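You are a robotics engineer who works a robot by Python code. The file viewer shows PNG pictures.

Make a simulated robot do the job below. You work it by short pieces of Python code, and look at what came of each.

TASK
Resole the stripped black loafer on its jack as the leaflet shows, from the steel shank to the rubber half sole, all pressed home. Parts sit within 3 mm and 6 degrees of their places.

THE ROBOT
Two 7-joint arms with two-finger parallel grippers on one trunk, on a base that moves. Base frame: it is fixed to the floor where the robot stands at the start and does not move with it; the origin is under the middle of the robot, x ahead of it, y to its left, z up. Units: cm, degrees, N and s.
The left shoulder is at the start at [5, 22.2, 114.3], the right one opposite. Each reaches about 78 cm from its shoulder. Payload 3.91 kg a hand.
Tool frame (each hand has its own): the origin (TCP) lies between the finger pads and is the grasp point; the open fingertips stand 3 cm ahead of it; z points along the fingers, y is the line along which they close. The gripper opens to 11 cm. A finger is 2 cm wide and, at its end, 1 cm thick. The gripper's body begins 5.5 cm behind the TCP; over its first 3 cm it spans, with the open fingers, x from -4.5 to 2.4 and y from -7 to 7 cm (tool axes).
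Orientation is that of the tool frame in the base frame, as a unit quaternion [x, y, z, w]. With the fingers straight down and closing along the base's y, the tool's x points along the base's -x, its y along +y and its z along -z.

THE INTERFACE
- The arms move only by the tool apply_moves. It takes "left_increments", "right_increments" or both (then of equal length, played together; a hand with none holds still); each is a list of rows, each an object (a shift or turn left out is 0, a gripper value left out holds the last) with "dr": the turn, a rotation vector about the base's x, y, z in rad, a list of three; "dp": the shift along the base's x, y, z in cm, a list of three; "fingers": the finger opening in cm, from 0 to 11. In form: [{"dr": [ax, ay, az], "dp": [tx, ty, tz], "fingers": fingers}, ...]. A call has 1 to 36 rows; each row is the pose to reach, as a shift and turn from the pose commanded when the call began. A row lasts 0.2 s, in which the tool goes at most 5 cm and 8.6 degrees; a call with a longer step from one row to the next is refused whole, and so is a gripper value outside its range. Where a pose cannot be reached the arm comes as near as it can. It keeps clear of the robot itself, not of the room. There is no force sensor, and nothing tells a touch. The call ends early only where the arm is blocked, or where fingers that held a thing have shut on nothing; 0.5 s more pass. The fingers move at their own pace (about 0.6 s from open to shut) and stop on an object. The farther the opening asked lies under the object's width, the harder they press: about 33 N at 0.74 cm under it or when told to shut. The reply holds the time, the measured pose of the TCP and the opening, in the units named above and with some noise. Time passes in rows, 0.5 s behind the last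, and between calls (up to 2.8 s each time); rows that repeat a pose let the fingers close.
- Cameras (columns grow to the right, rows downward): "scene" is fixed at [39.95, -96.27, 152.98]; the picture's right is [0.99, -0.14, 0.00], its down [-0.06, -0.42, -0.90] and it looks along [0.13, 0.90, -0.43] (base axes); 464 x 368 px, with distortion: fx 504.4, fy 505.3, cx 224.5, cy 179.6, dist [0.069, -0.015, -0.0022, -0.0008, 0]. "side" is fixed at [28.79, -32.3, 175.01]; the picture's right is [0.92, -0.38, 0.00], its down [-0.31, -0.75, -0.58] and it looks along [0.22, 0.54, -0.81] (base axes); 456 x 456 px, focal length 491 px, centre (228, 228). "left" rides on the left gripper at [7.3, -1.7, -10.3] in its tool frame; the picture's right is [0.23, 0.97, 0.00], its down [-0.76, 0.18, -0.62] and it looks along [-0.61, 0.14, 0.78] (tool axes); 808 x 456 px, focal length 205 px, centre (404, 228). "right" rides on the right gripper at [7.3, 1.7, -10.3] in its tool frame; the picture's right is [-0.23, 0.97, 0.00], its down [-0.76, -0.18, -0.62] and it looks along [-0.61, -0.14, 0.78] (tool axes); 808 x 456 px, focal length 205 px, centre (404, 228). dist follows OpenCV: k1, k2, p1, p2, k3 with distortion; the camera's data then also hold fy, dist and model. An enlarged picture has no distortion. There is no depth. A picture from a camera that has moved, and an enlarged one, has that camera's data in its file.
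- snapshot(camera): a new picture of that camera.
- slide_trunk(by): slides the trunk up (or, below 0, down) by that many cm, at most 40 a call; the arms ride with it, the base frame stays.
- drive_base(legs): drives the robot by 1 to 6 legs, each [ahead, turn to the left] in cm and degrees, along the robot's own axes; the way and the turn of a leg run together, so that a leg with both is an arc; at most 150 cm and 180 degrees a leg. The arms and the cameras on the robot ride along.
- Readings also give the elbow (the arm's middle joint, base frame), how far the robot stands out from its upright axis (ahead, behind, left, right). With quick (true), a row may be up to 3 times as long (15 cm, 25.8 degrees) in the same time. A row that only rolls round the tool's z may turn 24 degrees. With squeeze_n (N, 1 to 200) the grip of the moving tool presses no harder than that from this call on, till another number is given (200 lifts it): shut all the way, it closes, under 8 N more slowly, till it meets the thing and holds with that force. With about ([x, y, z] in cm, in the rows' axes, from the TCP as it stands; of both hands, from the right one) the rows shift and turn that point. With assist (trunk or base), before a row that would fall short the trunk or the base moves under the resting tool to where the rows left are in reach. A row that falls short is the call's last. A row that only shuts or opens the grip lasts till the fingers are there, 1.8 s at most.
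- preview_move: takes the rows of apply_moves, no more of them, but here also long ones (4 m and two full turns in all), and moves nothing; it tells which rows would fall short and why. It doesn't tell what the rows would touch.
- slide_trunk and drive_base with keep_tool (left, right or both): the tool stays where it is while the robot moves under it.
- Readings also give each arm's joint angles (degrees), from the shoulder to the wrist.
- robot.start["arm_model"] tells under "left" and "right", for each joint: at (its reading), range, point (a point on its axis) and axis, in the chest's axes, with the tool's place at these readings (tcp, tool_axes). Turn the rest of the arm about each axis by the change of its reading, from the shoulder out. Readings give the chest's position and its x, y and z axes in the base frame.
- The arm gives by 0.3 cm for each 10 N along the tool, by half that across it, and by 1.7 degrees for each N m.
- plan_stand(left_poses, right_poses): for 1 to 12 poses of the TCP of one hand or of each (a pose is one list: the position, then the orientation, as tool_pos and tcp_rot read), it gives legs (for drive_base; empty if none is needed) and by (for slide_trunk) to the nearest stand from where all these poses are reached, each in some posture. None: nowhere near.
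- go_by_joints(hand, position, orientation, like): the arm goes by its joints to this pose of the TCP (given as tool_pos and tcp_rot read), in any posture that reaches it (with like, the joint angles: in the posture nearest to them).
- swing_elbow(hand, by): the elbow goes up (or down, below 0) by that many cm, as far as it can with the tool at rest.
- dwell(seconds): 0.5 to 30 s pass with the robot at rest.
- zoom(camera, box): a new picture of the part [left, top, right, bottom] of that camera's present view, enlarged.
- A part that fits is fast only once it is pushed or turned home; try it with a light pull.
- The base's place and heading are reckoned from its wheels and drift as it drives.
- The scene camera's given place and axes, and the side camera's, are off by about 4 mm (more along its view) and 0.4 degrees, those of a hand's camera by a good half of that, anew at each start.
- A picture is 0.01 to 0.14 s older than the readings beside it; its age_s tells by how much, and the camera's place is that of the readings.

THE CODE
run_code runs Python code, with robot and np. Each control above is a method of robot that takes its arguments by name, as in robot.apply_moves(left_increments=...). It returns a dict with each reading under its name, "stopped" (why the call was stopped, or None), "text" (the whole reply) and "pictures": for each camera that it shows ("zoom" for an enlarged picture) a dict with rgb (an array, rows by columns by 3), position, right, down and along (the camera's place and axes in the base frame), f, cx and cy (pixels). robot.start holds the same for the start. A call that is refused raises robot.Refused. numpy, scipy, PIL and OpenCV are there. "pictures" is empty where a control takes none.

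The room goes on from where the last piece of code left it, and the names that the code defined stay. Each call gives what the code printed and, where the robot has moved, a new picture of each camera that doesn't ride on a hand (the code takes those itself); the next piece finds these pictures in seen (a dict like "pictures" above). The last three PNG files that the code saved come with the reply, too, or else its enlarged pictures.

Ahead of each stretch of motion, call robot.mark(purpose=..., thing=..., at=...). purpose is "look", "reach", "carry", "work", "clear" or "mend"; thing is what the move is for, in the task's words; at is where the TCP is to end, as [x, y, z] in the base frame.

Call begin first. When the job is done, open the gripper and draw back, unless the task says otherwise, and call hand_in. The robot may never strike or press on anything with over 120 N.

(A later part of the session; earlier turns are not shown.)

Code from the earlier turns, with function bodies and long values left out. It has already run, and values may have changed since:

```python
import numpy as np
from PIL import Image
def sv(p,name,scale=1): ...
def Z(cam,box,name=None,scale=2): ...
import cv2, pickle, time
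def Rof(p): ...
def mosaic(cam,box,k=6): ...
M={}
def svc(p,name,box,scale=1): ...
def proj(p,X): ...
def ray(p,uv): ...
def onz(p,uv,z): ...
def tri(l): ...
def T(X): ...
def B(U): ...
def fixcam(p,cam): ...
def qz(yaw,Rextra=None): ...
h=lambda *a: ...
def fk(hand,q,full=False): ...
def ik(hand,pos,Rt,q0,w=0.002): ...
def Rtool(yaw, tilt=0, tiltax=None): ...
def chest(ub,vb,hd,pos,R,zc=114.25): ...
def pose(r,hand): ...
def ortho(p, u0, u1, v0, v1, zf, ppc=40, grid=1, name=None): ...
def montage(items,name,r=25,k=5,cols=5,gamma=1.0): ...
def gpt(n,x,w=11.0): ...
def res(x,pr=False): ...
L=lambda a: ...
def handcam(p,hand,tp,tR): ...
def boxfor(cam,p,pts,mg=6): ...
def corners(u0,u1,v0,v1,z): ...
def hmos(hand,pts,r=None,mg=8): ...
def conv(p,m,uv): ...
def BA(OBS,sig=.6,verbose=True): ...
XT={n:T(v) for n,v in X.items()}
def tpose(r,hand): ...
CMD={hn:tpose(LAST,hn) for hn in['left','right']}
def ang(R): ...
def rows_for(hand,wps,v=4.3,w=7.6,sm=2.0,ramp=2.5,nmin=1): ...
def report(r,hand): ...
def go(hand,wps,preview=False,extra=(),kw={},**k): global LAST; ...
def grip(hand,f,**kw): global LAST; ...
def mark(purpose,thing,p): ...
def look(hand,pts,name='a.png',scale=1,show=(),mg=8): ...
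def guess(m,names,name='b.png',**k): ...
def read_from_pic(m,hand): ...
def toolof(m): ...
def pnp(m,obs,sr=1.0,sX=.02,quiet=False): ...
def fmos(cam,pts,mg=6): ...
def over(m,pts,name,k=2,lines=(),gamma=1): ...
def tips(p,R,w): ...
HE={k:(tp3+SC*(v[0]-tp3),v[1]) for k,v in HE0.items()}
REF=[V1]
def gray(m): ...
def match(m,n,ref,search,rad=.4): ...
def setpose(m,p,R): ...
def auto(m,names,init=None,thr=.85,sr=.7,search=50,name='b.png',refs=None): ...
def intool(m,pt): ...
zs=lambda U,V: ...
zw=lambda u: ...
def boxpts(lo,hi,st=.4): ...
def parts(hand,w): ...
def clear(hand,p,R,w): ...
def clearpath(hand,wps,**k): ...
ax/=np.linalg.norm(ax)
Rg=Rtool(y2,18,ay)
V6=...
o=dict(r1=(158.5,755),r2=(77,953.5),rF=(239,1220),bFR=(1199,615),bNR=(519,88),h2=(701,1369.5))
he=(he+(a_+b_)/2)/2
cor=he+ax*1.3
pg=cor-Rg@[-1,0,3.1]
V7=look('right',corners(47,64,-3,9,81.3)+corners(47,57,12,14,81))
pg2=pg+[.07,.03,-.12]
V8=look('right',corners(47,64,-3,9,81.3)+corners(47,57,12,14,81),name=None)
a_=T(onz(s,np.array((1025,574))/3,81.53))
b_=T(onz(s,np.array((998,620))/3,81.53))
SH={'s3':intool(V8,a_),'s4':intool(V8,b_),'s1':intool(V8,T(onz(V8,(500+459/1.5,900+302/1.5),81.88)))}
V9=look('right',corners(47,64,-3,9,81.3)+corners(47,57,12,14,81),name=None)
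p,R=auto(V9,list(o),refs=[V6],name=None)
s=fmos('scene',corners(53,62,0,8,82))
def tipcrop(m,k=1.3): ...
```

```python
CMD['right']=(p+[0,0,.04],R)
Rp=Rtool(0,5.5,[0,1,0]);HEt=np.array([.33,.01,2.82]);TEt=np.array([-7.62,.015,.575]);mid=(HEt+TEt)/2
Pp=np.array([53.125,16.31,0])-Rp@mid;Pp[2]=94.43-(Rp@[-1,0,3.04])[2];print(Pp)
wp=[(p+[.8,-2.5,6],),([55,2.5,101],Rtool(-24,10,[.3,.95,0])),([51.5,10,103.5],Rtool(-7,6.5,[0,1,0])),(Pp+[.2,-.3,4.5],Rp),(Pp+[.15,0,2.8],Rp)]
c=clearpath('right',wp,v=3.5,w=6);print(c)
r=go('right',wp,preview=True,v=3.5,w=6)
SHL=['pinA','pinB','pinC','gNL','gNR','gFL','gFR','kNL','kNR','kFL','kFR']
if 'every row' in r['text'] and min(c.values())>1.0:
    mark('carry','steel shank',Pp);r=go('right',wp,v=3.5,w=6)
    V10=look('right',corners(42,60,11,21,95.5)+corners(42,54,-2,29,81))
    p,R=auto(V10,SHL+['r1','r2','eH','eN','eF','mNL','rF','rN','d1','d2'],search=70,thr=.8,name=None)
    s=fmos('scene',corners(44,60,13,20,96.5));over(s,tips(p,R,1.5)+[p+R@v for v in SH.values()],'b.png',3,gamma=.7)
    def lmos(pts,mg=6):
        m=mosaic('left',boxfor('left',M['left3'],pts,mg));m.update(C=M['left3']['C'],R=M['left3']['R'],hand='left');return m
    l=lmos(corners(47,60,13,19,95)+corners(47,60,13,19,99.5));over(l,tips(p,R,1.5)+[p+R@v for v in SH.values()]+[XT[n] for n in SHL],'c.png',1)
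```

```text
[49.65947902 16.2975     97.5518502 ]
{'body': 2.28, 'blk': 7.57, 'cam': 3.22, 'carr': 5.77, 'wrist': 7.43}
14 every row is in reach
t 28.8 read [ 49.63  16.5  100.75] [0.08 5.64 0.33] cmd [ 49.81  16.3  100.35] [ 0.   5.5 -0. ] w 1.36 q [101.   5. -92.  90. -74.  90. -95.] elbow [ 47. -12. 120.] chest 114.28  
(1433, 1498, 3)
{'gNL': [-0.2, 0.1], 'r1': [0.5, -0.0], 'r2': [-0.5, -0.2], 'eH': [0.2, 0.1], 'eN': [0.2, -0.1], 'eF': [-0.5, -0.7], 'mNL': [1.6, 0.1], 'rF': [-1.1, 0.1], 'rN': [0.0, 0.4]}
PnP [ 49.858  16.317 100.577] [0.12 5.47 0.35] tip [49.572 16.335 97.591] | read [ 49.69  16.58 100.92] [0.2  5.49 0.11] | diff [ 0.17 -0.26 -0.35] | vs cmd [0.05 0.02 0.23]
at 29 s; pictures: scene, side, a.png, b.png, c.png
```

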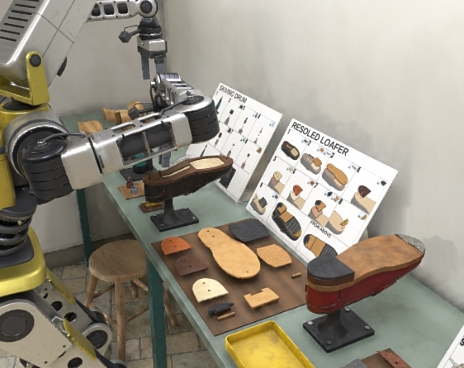

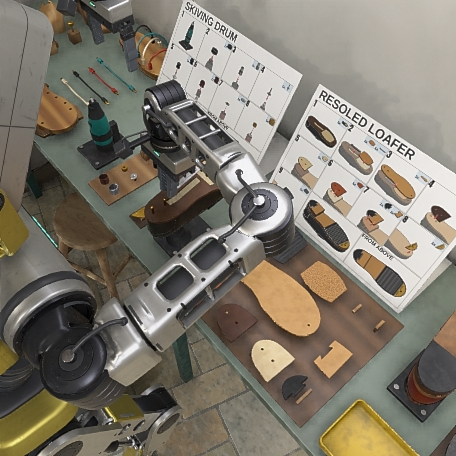

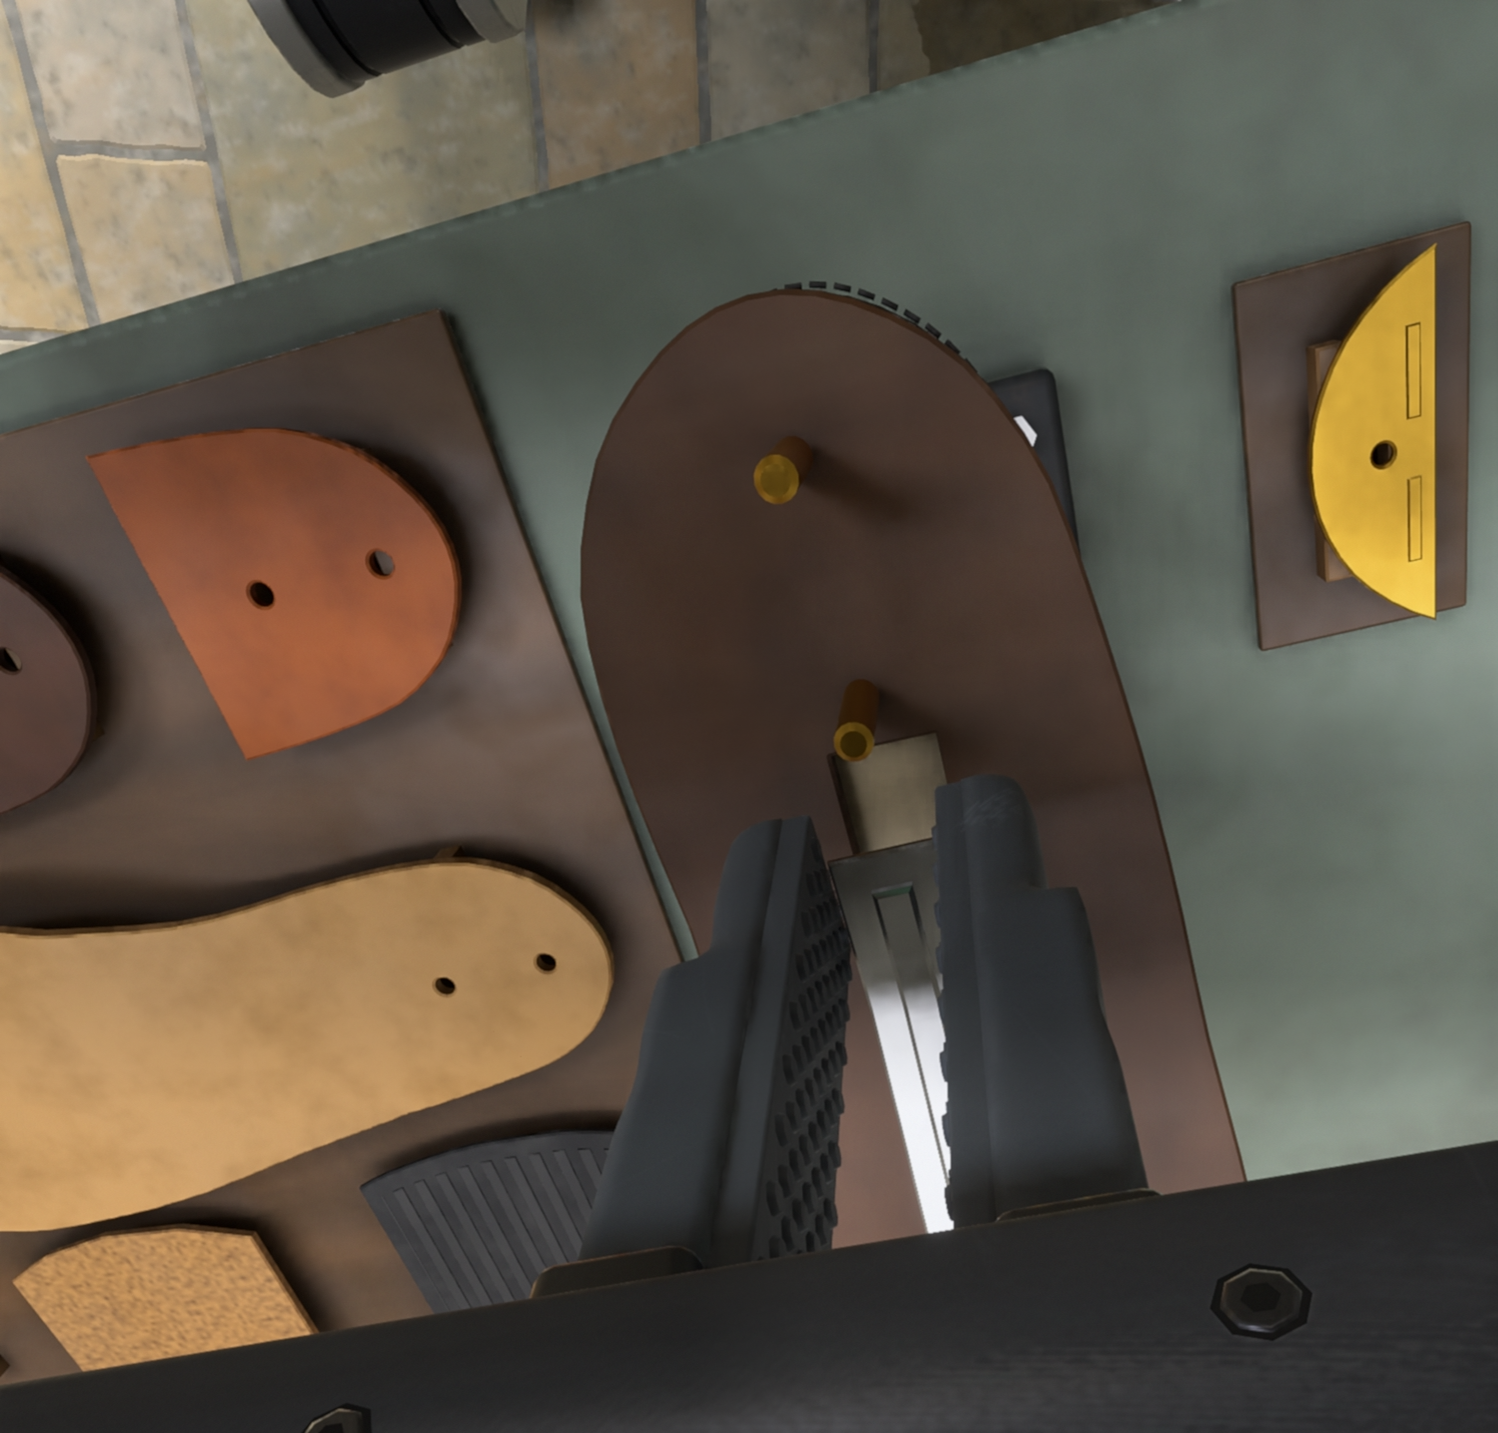

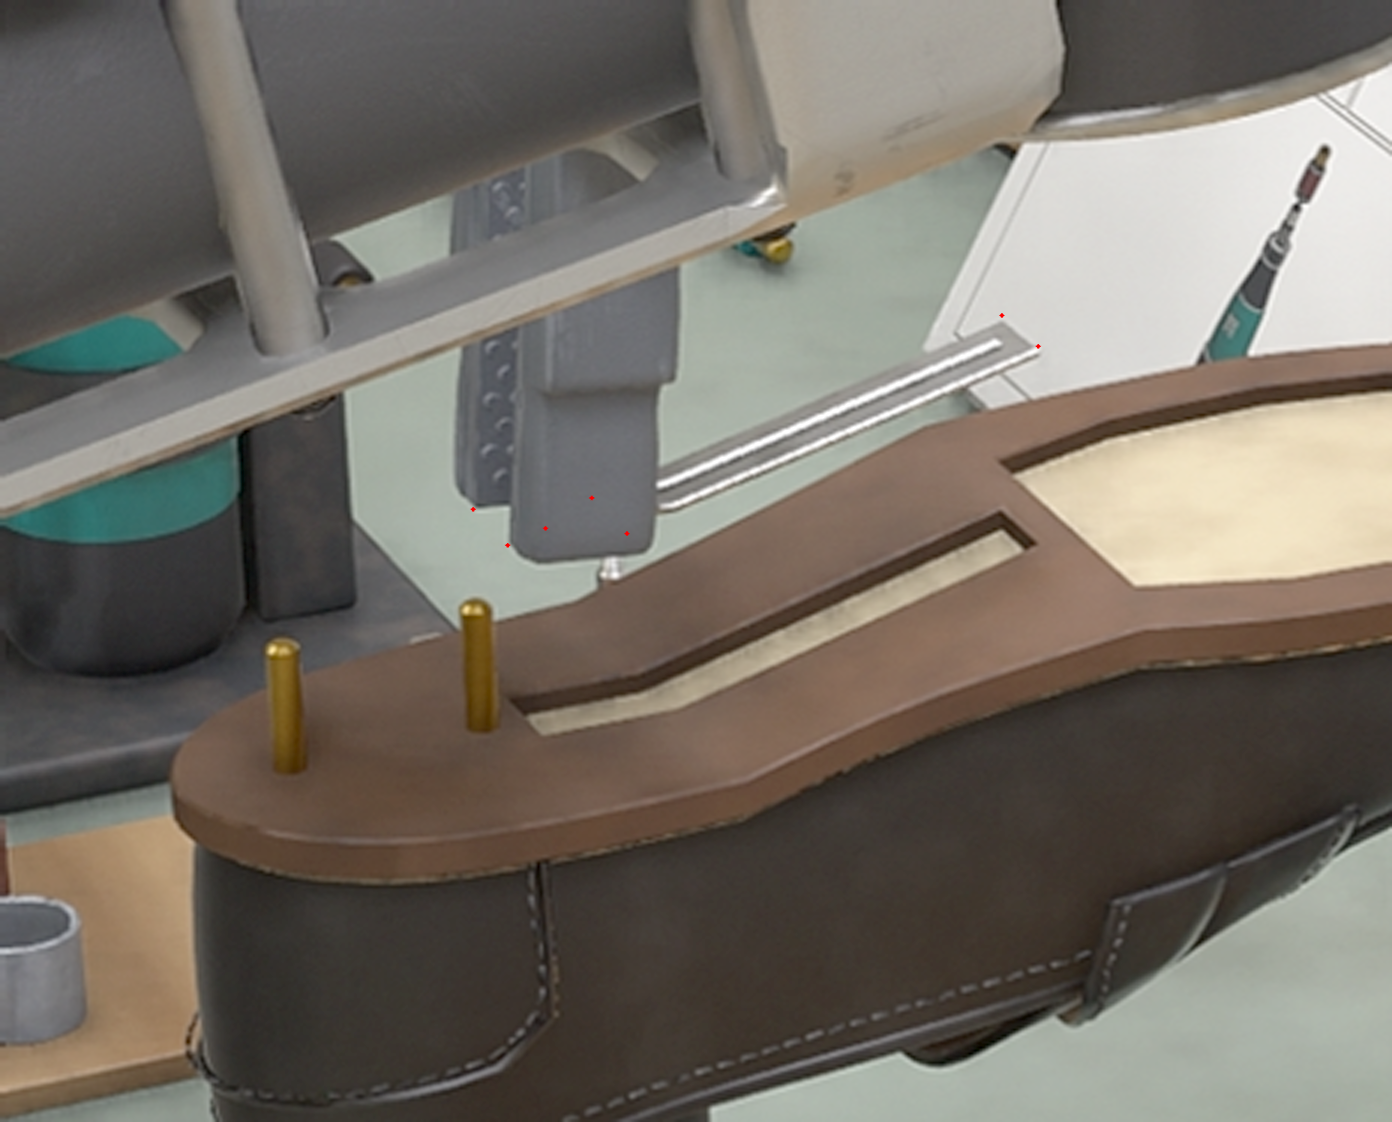

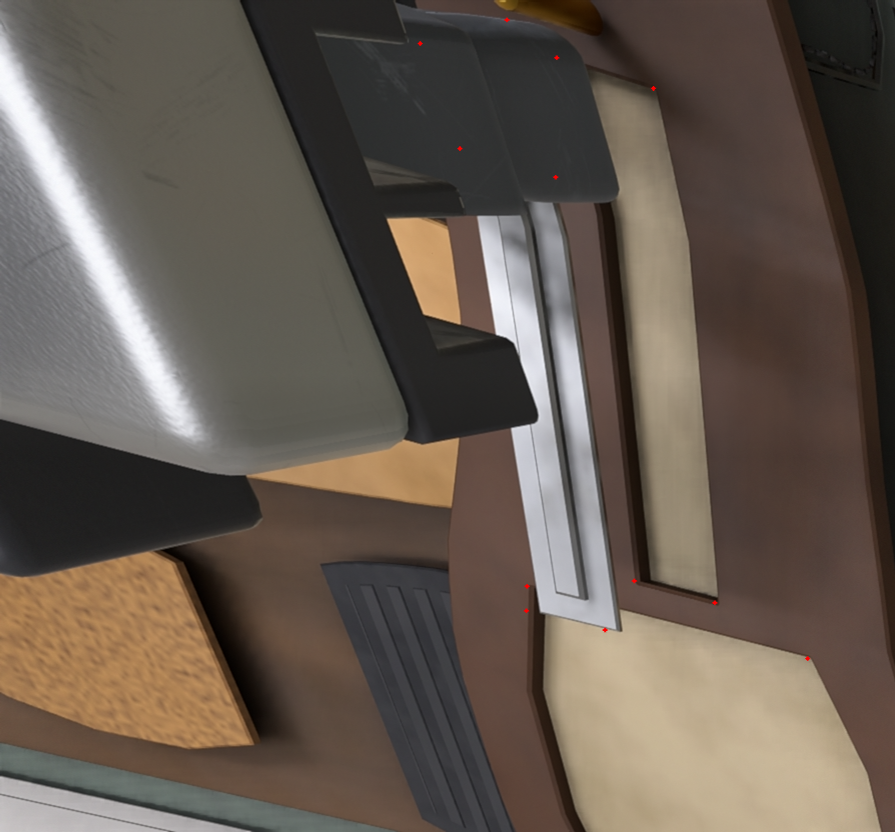

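```python
o=dict(V10['obs']);o.update(pinA=(775.5,479.5),pinB=(853.3,742.5),gNR=(828,756))
p,R=pnp(V10,o,sX=.01);REF.append(V10)
LP=toolof(M['left3'])
def lview(pts=None,names=None,name=None):
    global LP
    m=mosaic('left',boxfor('left',M['left3'],(pts or [])+corners(47,71,11,21,96)+corners(44,55,24,31,81)+corners(63,73,-10,5,81),6));m['hand']='left'
    out=auto(m,names or (SHL+['eH','eN','eF','bNL','bFL','oNB','oFB','uNF','uFF']),init=LP,refs=[M['left3']],search=15,sr=.1,name=name,thr=.9)
    if out: LP=out
    return m
l2=lview();l['C'],l['R']=l2['C'],l2['R']
for n,a_,b_ in [('s3',(1003,321),(619,630)),('s4',(1040,349),(541,612))]:
    Xx=tri([(s,np.array(a_)/3),(l,b_)]);print(n,T(Xx).round(3),(proj(s,Xx)-np.array(a_)/3).round(1),intool(V10,T(Xx)).round(3),SH[n].round(3));SH[n]=intool(V10,T(Xx))
def intoolz(m,uv,z):
    g_=dict(m);g_['C'],g_['R']=HE[m['hand']];return onz(g_,uv,z)
print(intoolz(V10,(829,861),2.82),intoolz(V10,(936,837),2.82))
Image.fromarray(np.hstack([tipcrop(V9),tipcrop(V10)])).save('a.png')
```

```text
{'gNL': [0.8, 0.9], 'r1': [0.7, -0.1], 'r2': [-0.3, -0.3], 'eH': [0.0, 0.1], 'eN': [0.1, -0.0], 'eF': [-0.7, -0.9], 'mNL': [1.7, 0.0], 'rF': [-0.8, -0.0], 'rN': [0.1, 0.4], 'pinA': [-0.8, -1.3], 'pinB': [0.8, 0.1], 'gNR': [-1.2, 0.7]}
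PnP [ 49.885  16.331 100.56 ] [0.11 5.55 0.32] tip [49.595 16.347 97.574] | read [ 49.69  16.58 100.92] [0.2  5.49 0.11] | diff [ 0.2  -0.24 -0.36] | vs cmd [0.08 0.03 0.21]
{'pinC': [-0.2, 0.1], 'gNL': [-0.0, 2.4], 'gFL': [-0.1, -0.2], 'gFR': [0.0, -0.2], 'kNL': [0.0, -0.1], 'kFL': [0.1, -0.1], 'kFR': [-0.1, 0.1], 'eH': [0.1, -0.3], 'eN': [0.0, -0.1], 'eF': [0.1, -0.3], 'bNL': [0.1, -0.2], 'oNB': [-0.1, -0.0], 'oFB': [0.1, 0.0], 'uNF': [0.0, 0.1], 'uFF': [-0.2, 0.1]}
PnP [ 56.027  40.112 116.853] [ 0.8  -0.01 -0.07] tip [ 56.027  40.108 113.853] | read [ 55.68  40.09 117.17] [0.99 0.05 0.03] | diff [ 0.35  0.02 -0.32] | vs cmd [ 0.3   0.02 -0.34]
s3 [57.383 17.143 99.128] [-1.   0.5] [-7.603  0.789  0.705] [-7.616  0.715  0.578]
s4 [57.407 15.763 99.157] [-1.2  0.7] [-7.621 -0.59   0.666] [-7.626 -0.684  0.572]
[ 0.40600816 -0.67165606  2.82      ] [0.42497617 0.67271519 2.82      ]
at 29 s; pictures: a.png
```

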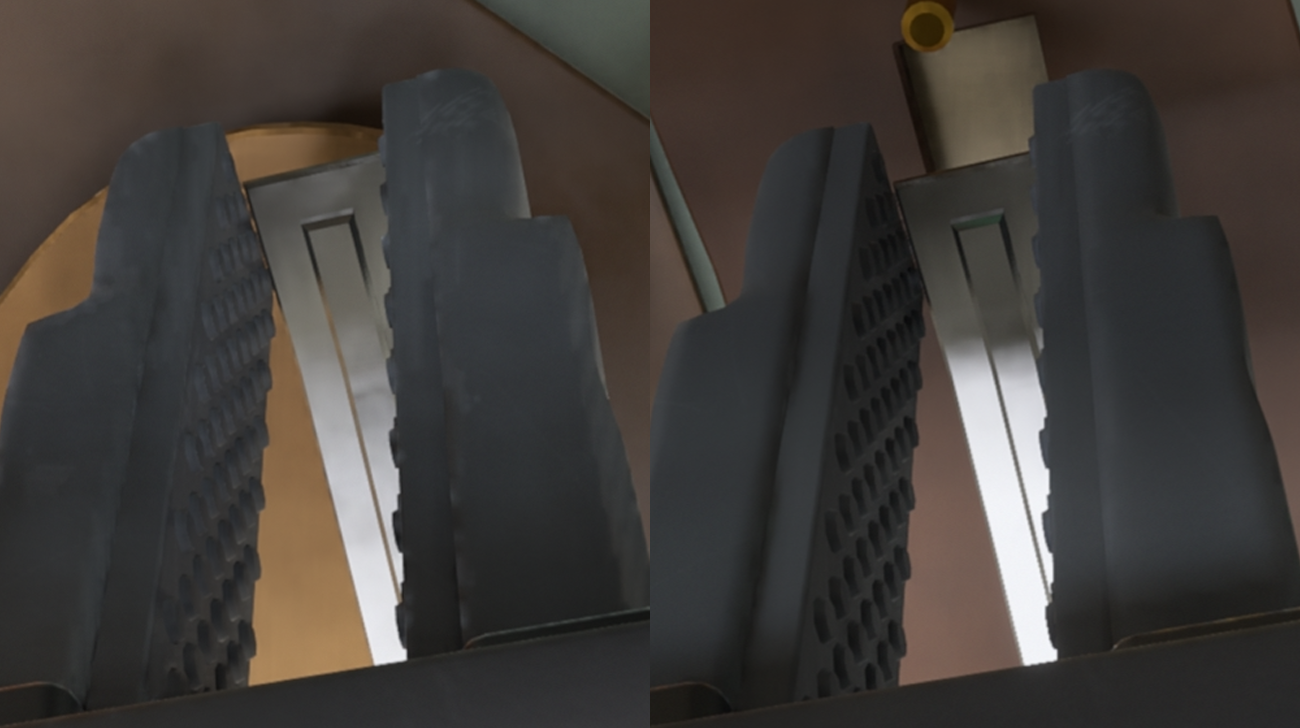

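```python
CMD['right']=(p,R)
Rp=Rtool(-.55,4.2,[0,1,0]);HEt=np.array([.40,0,2.81]);TEt=np.array([-7.61,.08,.69]);mid=(HEt+TEt)/2
Pp=np.array([53.125,16.31,0])-Rp@mid;Pp[2]=94.43-(Rp@[-1,0,3.05])[2];print(Pp)
r=go('right',[(Pp+[0,0,.25],Rp)],v=1.0)
V11=look('right',corners(42,60,11,21,95.5)+corners(42,54,-2,29,81))
p,R=auto(V11,list(V10['obs']),refs=[V10],name=None)
s=fmos('scene',corners(44,60,13,20,96.5));over(s,[p+R@v for v in SH.values()],'b.png',3,gamma=.7)
l=lview();over(l,[p+R@v for v in SH.values()],'c.png',1)
print('heel',p+R@HEt,'toe',p+R@TEt)
```

```text
[49.65763087 16.30460683 97.54504398]
t 30.4 read [49.31 16.39 98.03] [-0.27  3.94  0.06] cmd [49.66 16.3  97.8 ] [-0.55  4.2  -0.  ] w 1.36 q [ 99.   5. -95.  92. -77.  86. -93.] elbow [ 47. -12. 119.] chest 114.41  
(1593, 1648, 3)
{'r1': [0.4, -0.2], 'r2': [0.1, 0.0], 'eH': [-0.1, 0.4], 'eN': [0.4, 0.1], 'eF': [-0.5, -0.1], 'mNL': [-0.6, -1.0], 'rF': [0.3, 0.3], 'rN': [-0.1, 0.4], 'pinA': [-0.0, -0.2]}
PnP [49.54  16.324 97.72 ] [-0.39  4.03  0.12] tip [49.329 16.33  94.727] | read [49.2  16.35 98.1 ] [-0.24  4.04 -0.04] | diff [ 0.34 -0.03 -0.38] | vs cmd [-0.12  0.02 -0.08]
{'pinC': [-0.2, -0.1], 'kNL': [0.0, -0.0], 'kNR': [-0.0, 0.1], 'kFL': [0.1, -0.0], 'kFR': [-0.1, 0.1], 'eH': [0.1, -0.2], 'eN': [0.0, 0.1], 'eF': [-0.0, 0.1], 'bNL': [0.1, 0.1], 'oNB': [-0.1, -0.0], 'oFB': [0.1, 0.0], 'uNF': [0.0, 0.0], 'uFF': [-0.1, 0.0]}
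PnP [ 56.038  40.136 116.82 ] [ 0.81  0.01 -0.1 ] tip [ 56.038  40.131 113.82 ] | read [ 55.68  40.09 117.17] [1.   0.06 0.02] | diff [ 0.36  0.05 -0.35] | vs cmd [ 0.31  0.04 -0.37]
heel [48.94340219 16.33258763 94.94463356] toe [57.08296705 16.35507321 96.49636751]
at 30 s; pictures: scene, side, a.png, b.png, c.png
```

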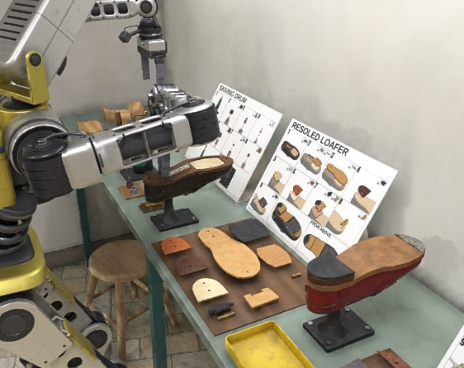

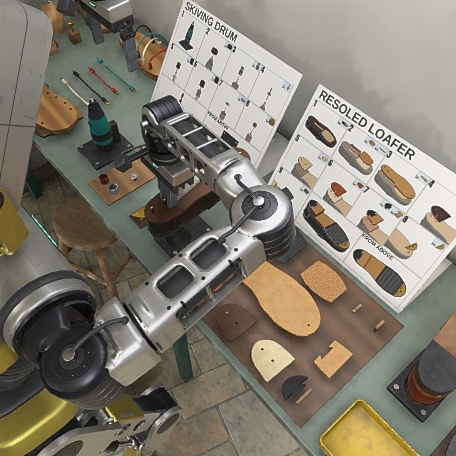

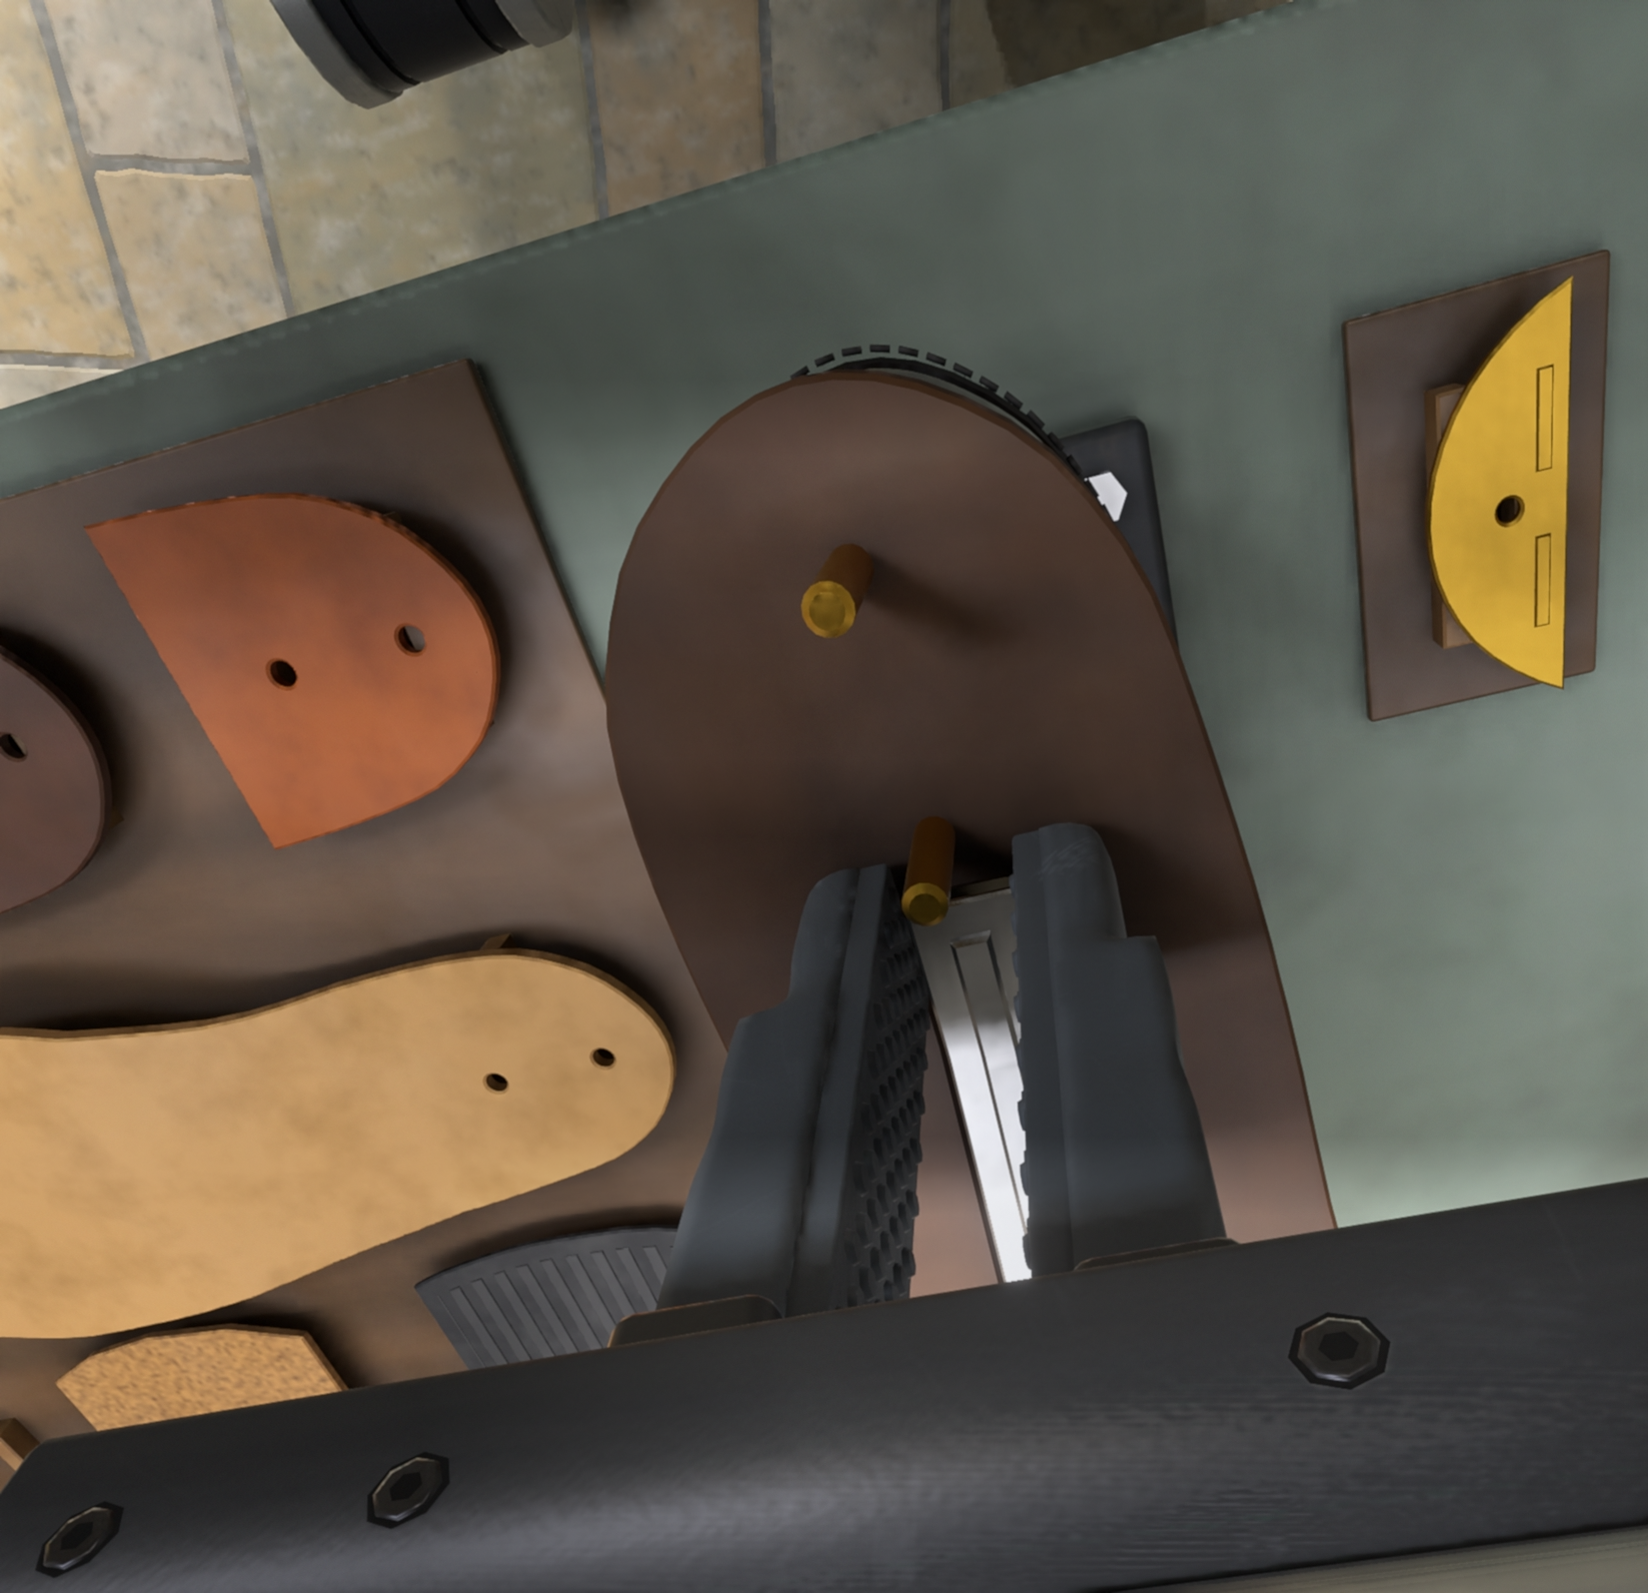

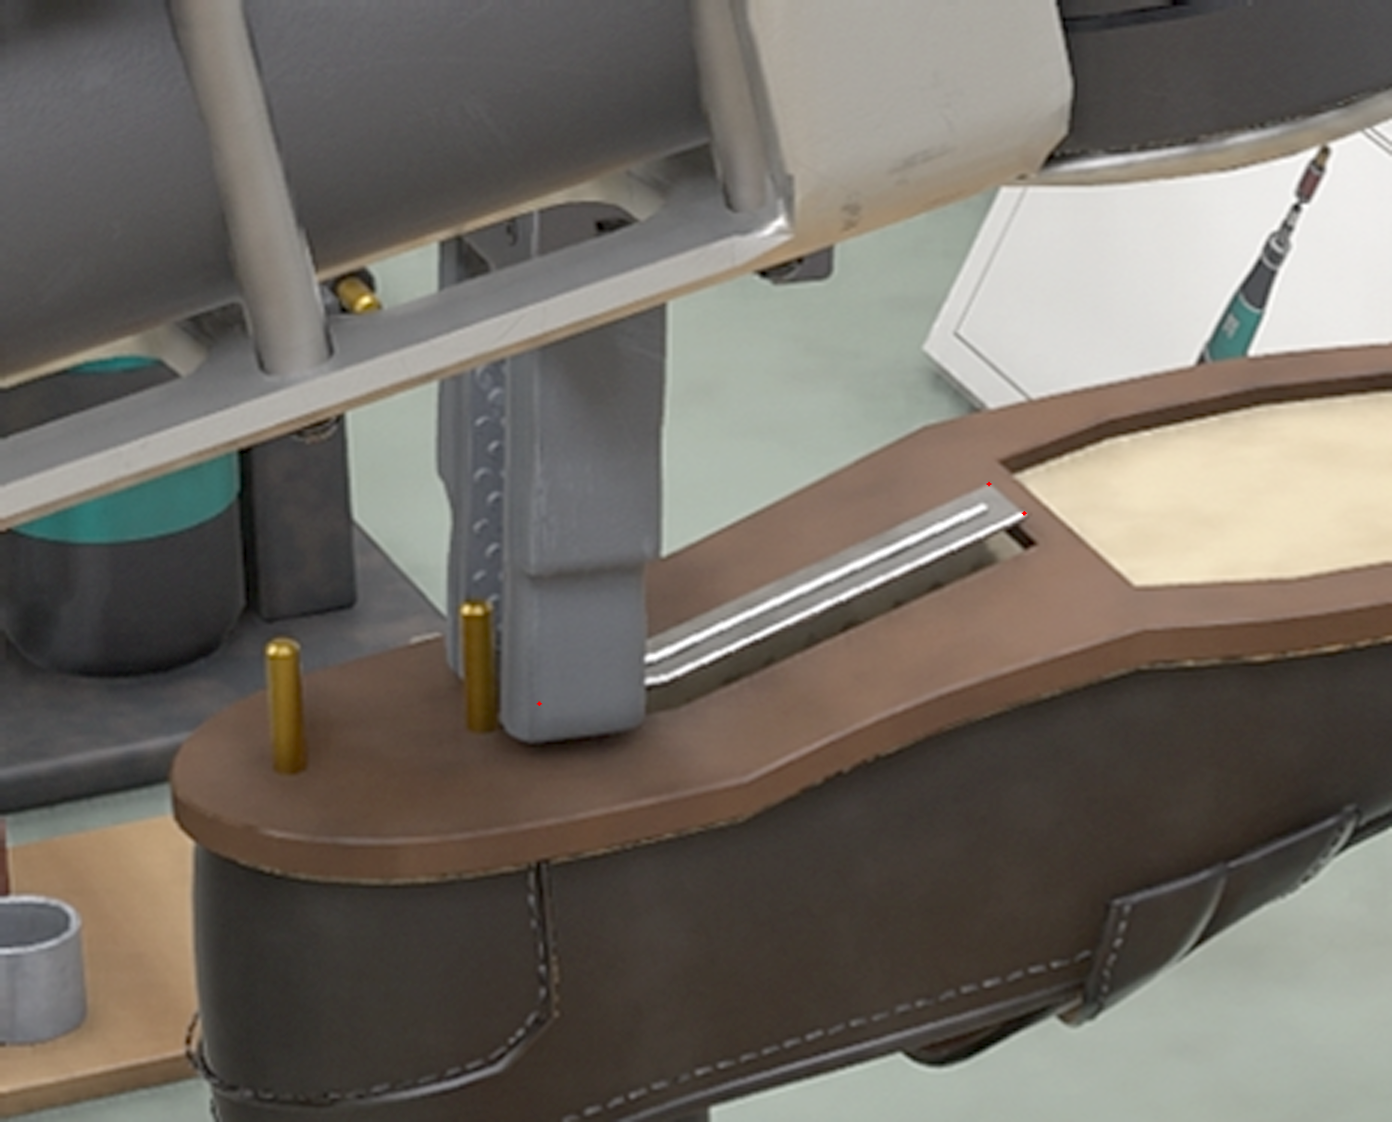

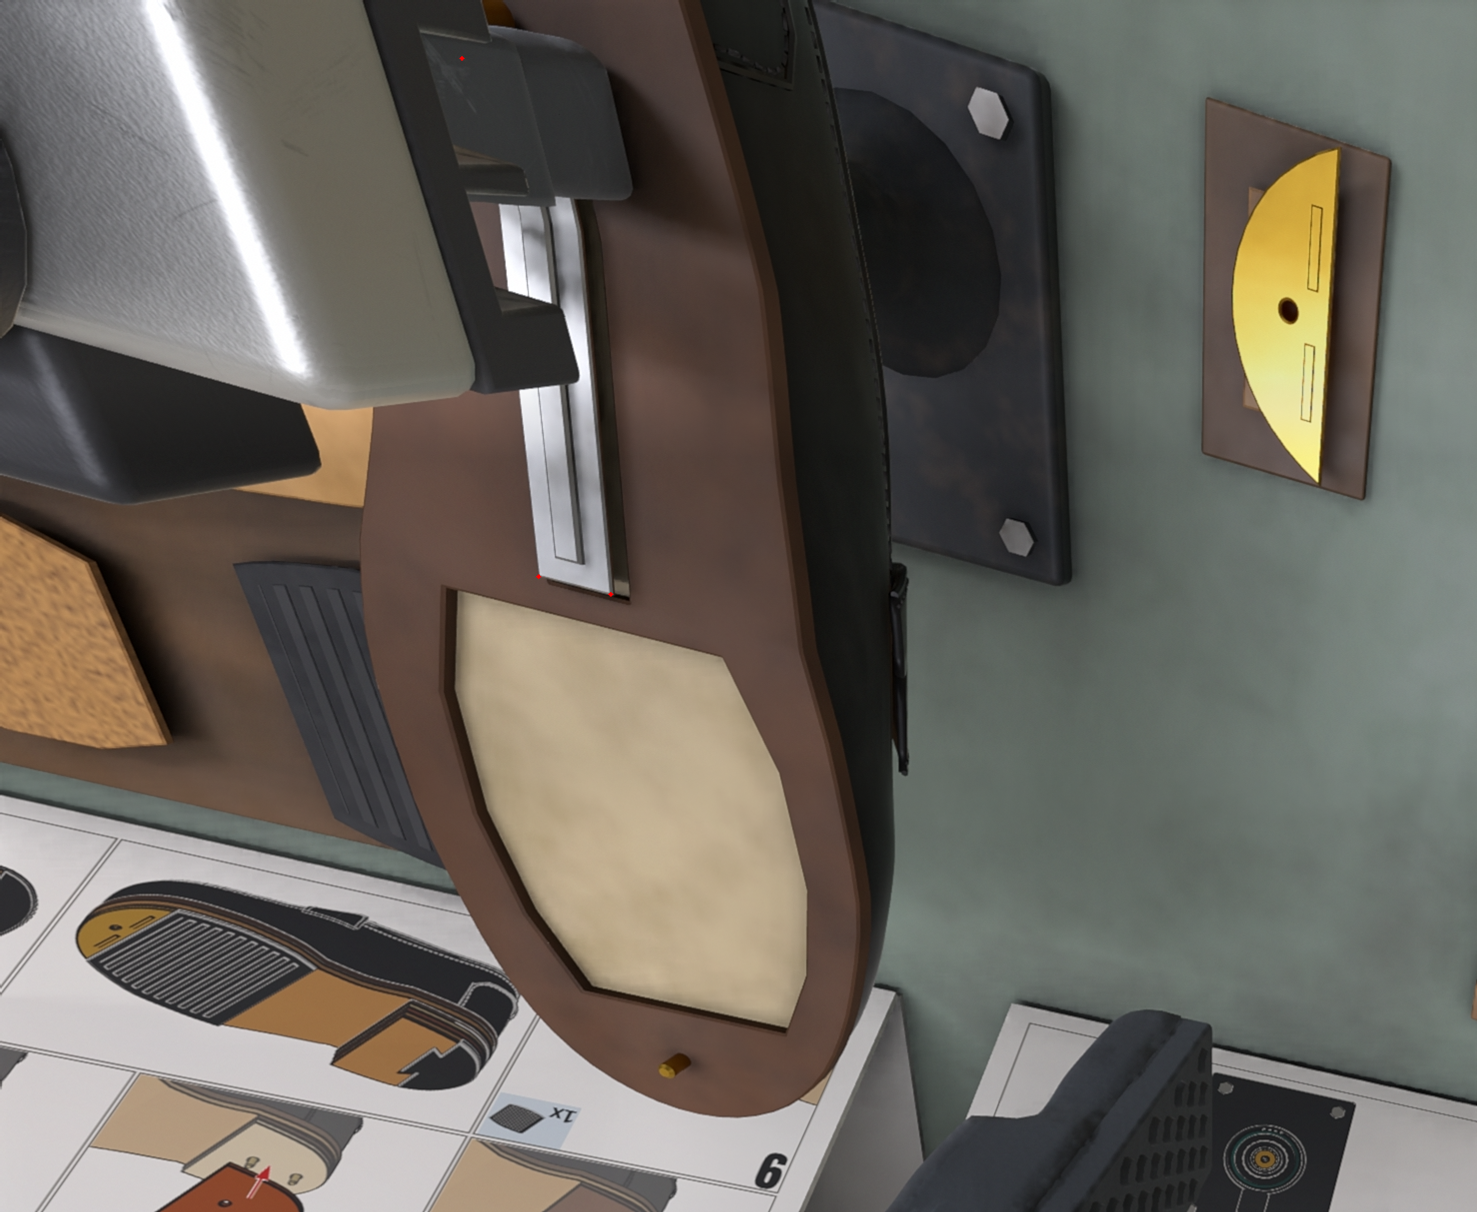

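```python
r=go('right',[(CMD['right'][0]+[.10,-.025,-.17],)])
V12=look('right',corners(42,60,11,21,95.5)+corners(42,54,-2,29,81),name=None)
p,R=auto(V12,list(V11['obs']),refs=[V11],name=None)
hh,tt=p+R@HEt,p+R@TEt;print('heel',hh,'toe',tt)
err=(hh+tt)[:2]/2-[53.125,16.31];print(err)
if np.abs(err).max()<.05:
    r=grip('right',1.7)
    s=fmos('scene',corners(44,60,13,20,96.5));over(s,[],'b.png',3,gamma=.7)
    l=lmos(corners(47,60,13,19,95));over(l,[],'c.png',1.5)
    V13=look('right',corners(46,55,14,19,95),scale=1.5)
```

```text
t 30.9 read [49.34 16.31 97.89] [-0.27  3.94  0.06] cmd [49.76 16.28 97.63] [-0.55  4.2  -0.  ] w 1.36 q [ 99.   5. -95.  92. -77.  85. -93.] elbow [ 47. -12. 119.] chest 114.42  
(1602, 1657, 3)
{'r1': [-0.1, -0.0], 'r2': [0.0, -0.1], 'eH': [-0.0, 0.1], 'eN': [-0.2, -0.3], 'eF': [0.2, -0.1], 'mNL': [0.7, 1.0], 'rF': [-0.1, -0.0], 'rN': [-0.4, -0.5], 'pinA': [-0.0, 0.2]}
PnP [49.622 16.277 97.602] [-0.38  4.06  0.16] tip [49.409 16.285 94.61 ] | read [49.32 16.54 98.1 ] [-0.34  4.02  0.09] | diff [ 0.31 -0.27 -0.5 ] | vs cmd [-0.14 -0.   -0.02]
heel [49.02374921 16.28674321 94.82737656] toe [57.16411973 16.31004399 96.37486642]
[-0.03106553 -0.0116064 ]
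t 31.5 read [49.34 16.31 97.88] [-0.27  3.94  0.06] cmd [49.76 16.28 97.63] [-0.55  4.2  -0.  ] w 1.7 q [ 99.   5. -95.  92. -77.  85. -93.] elbow [ 47. -12. 119.] chest 114.41  
(782, 808, 3)
at 32 s; pictures: scene, side, b.png, c.png, a.png
```

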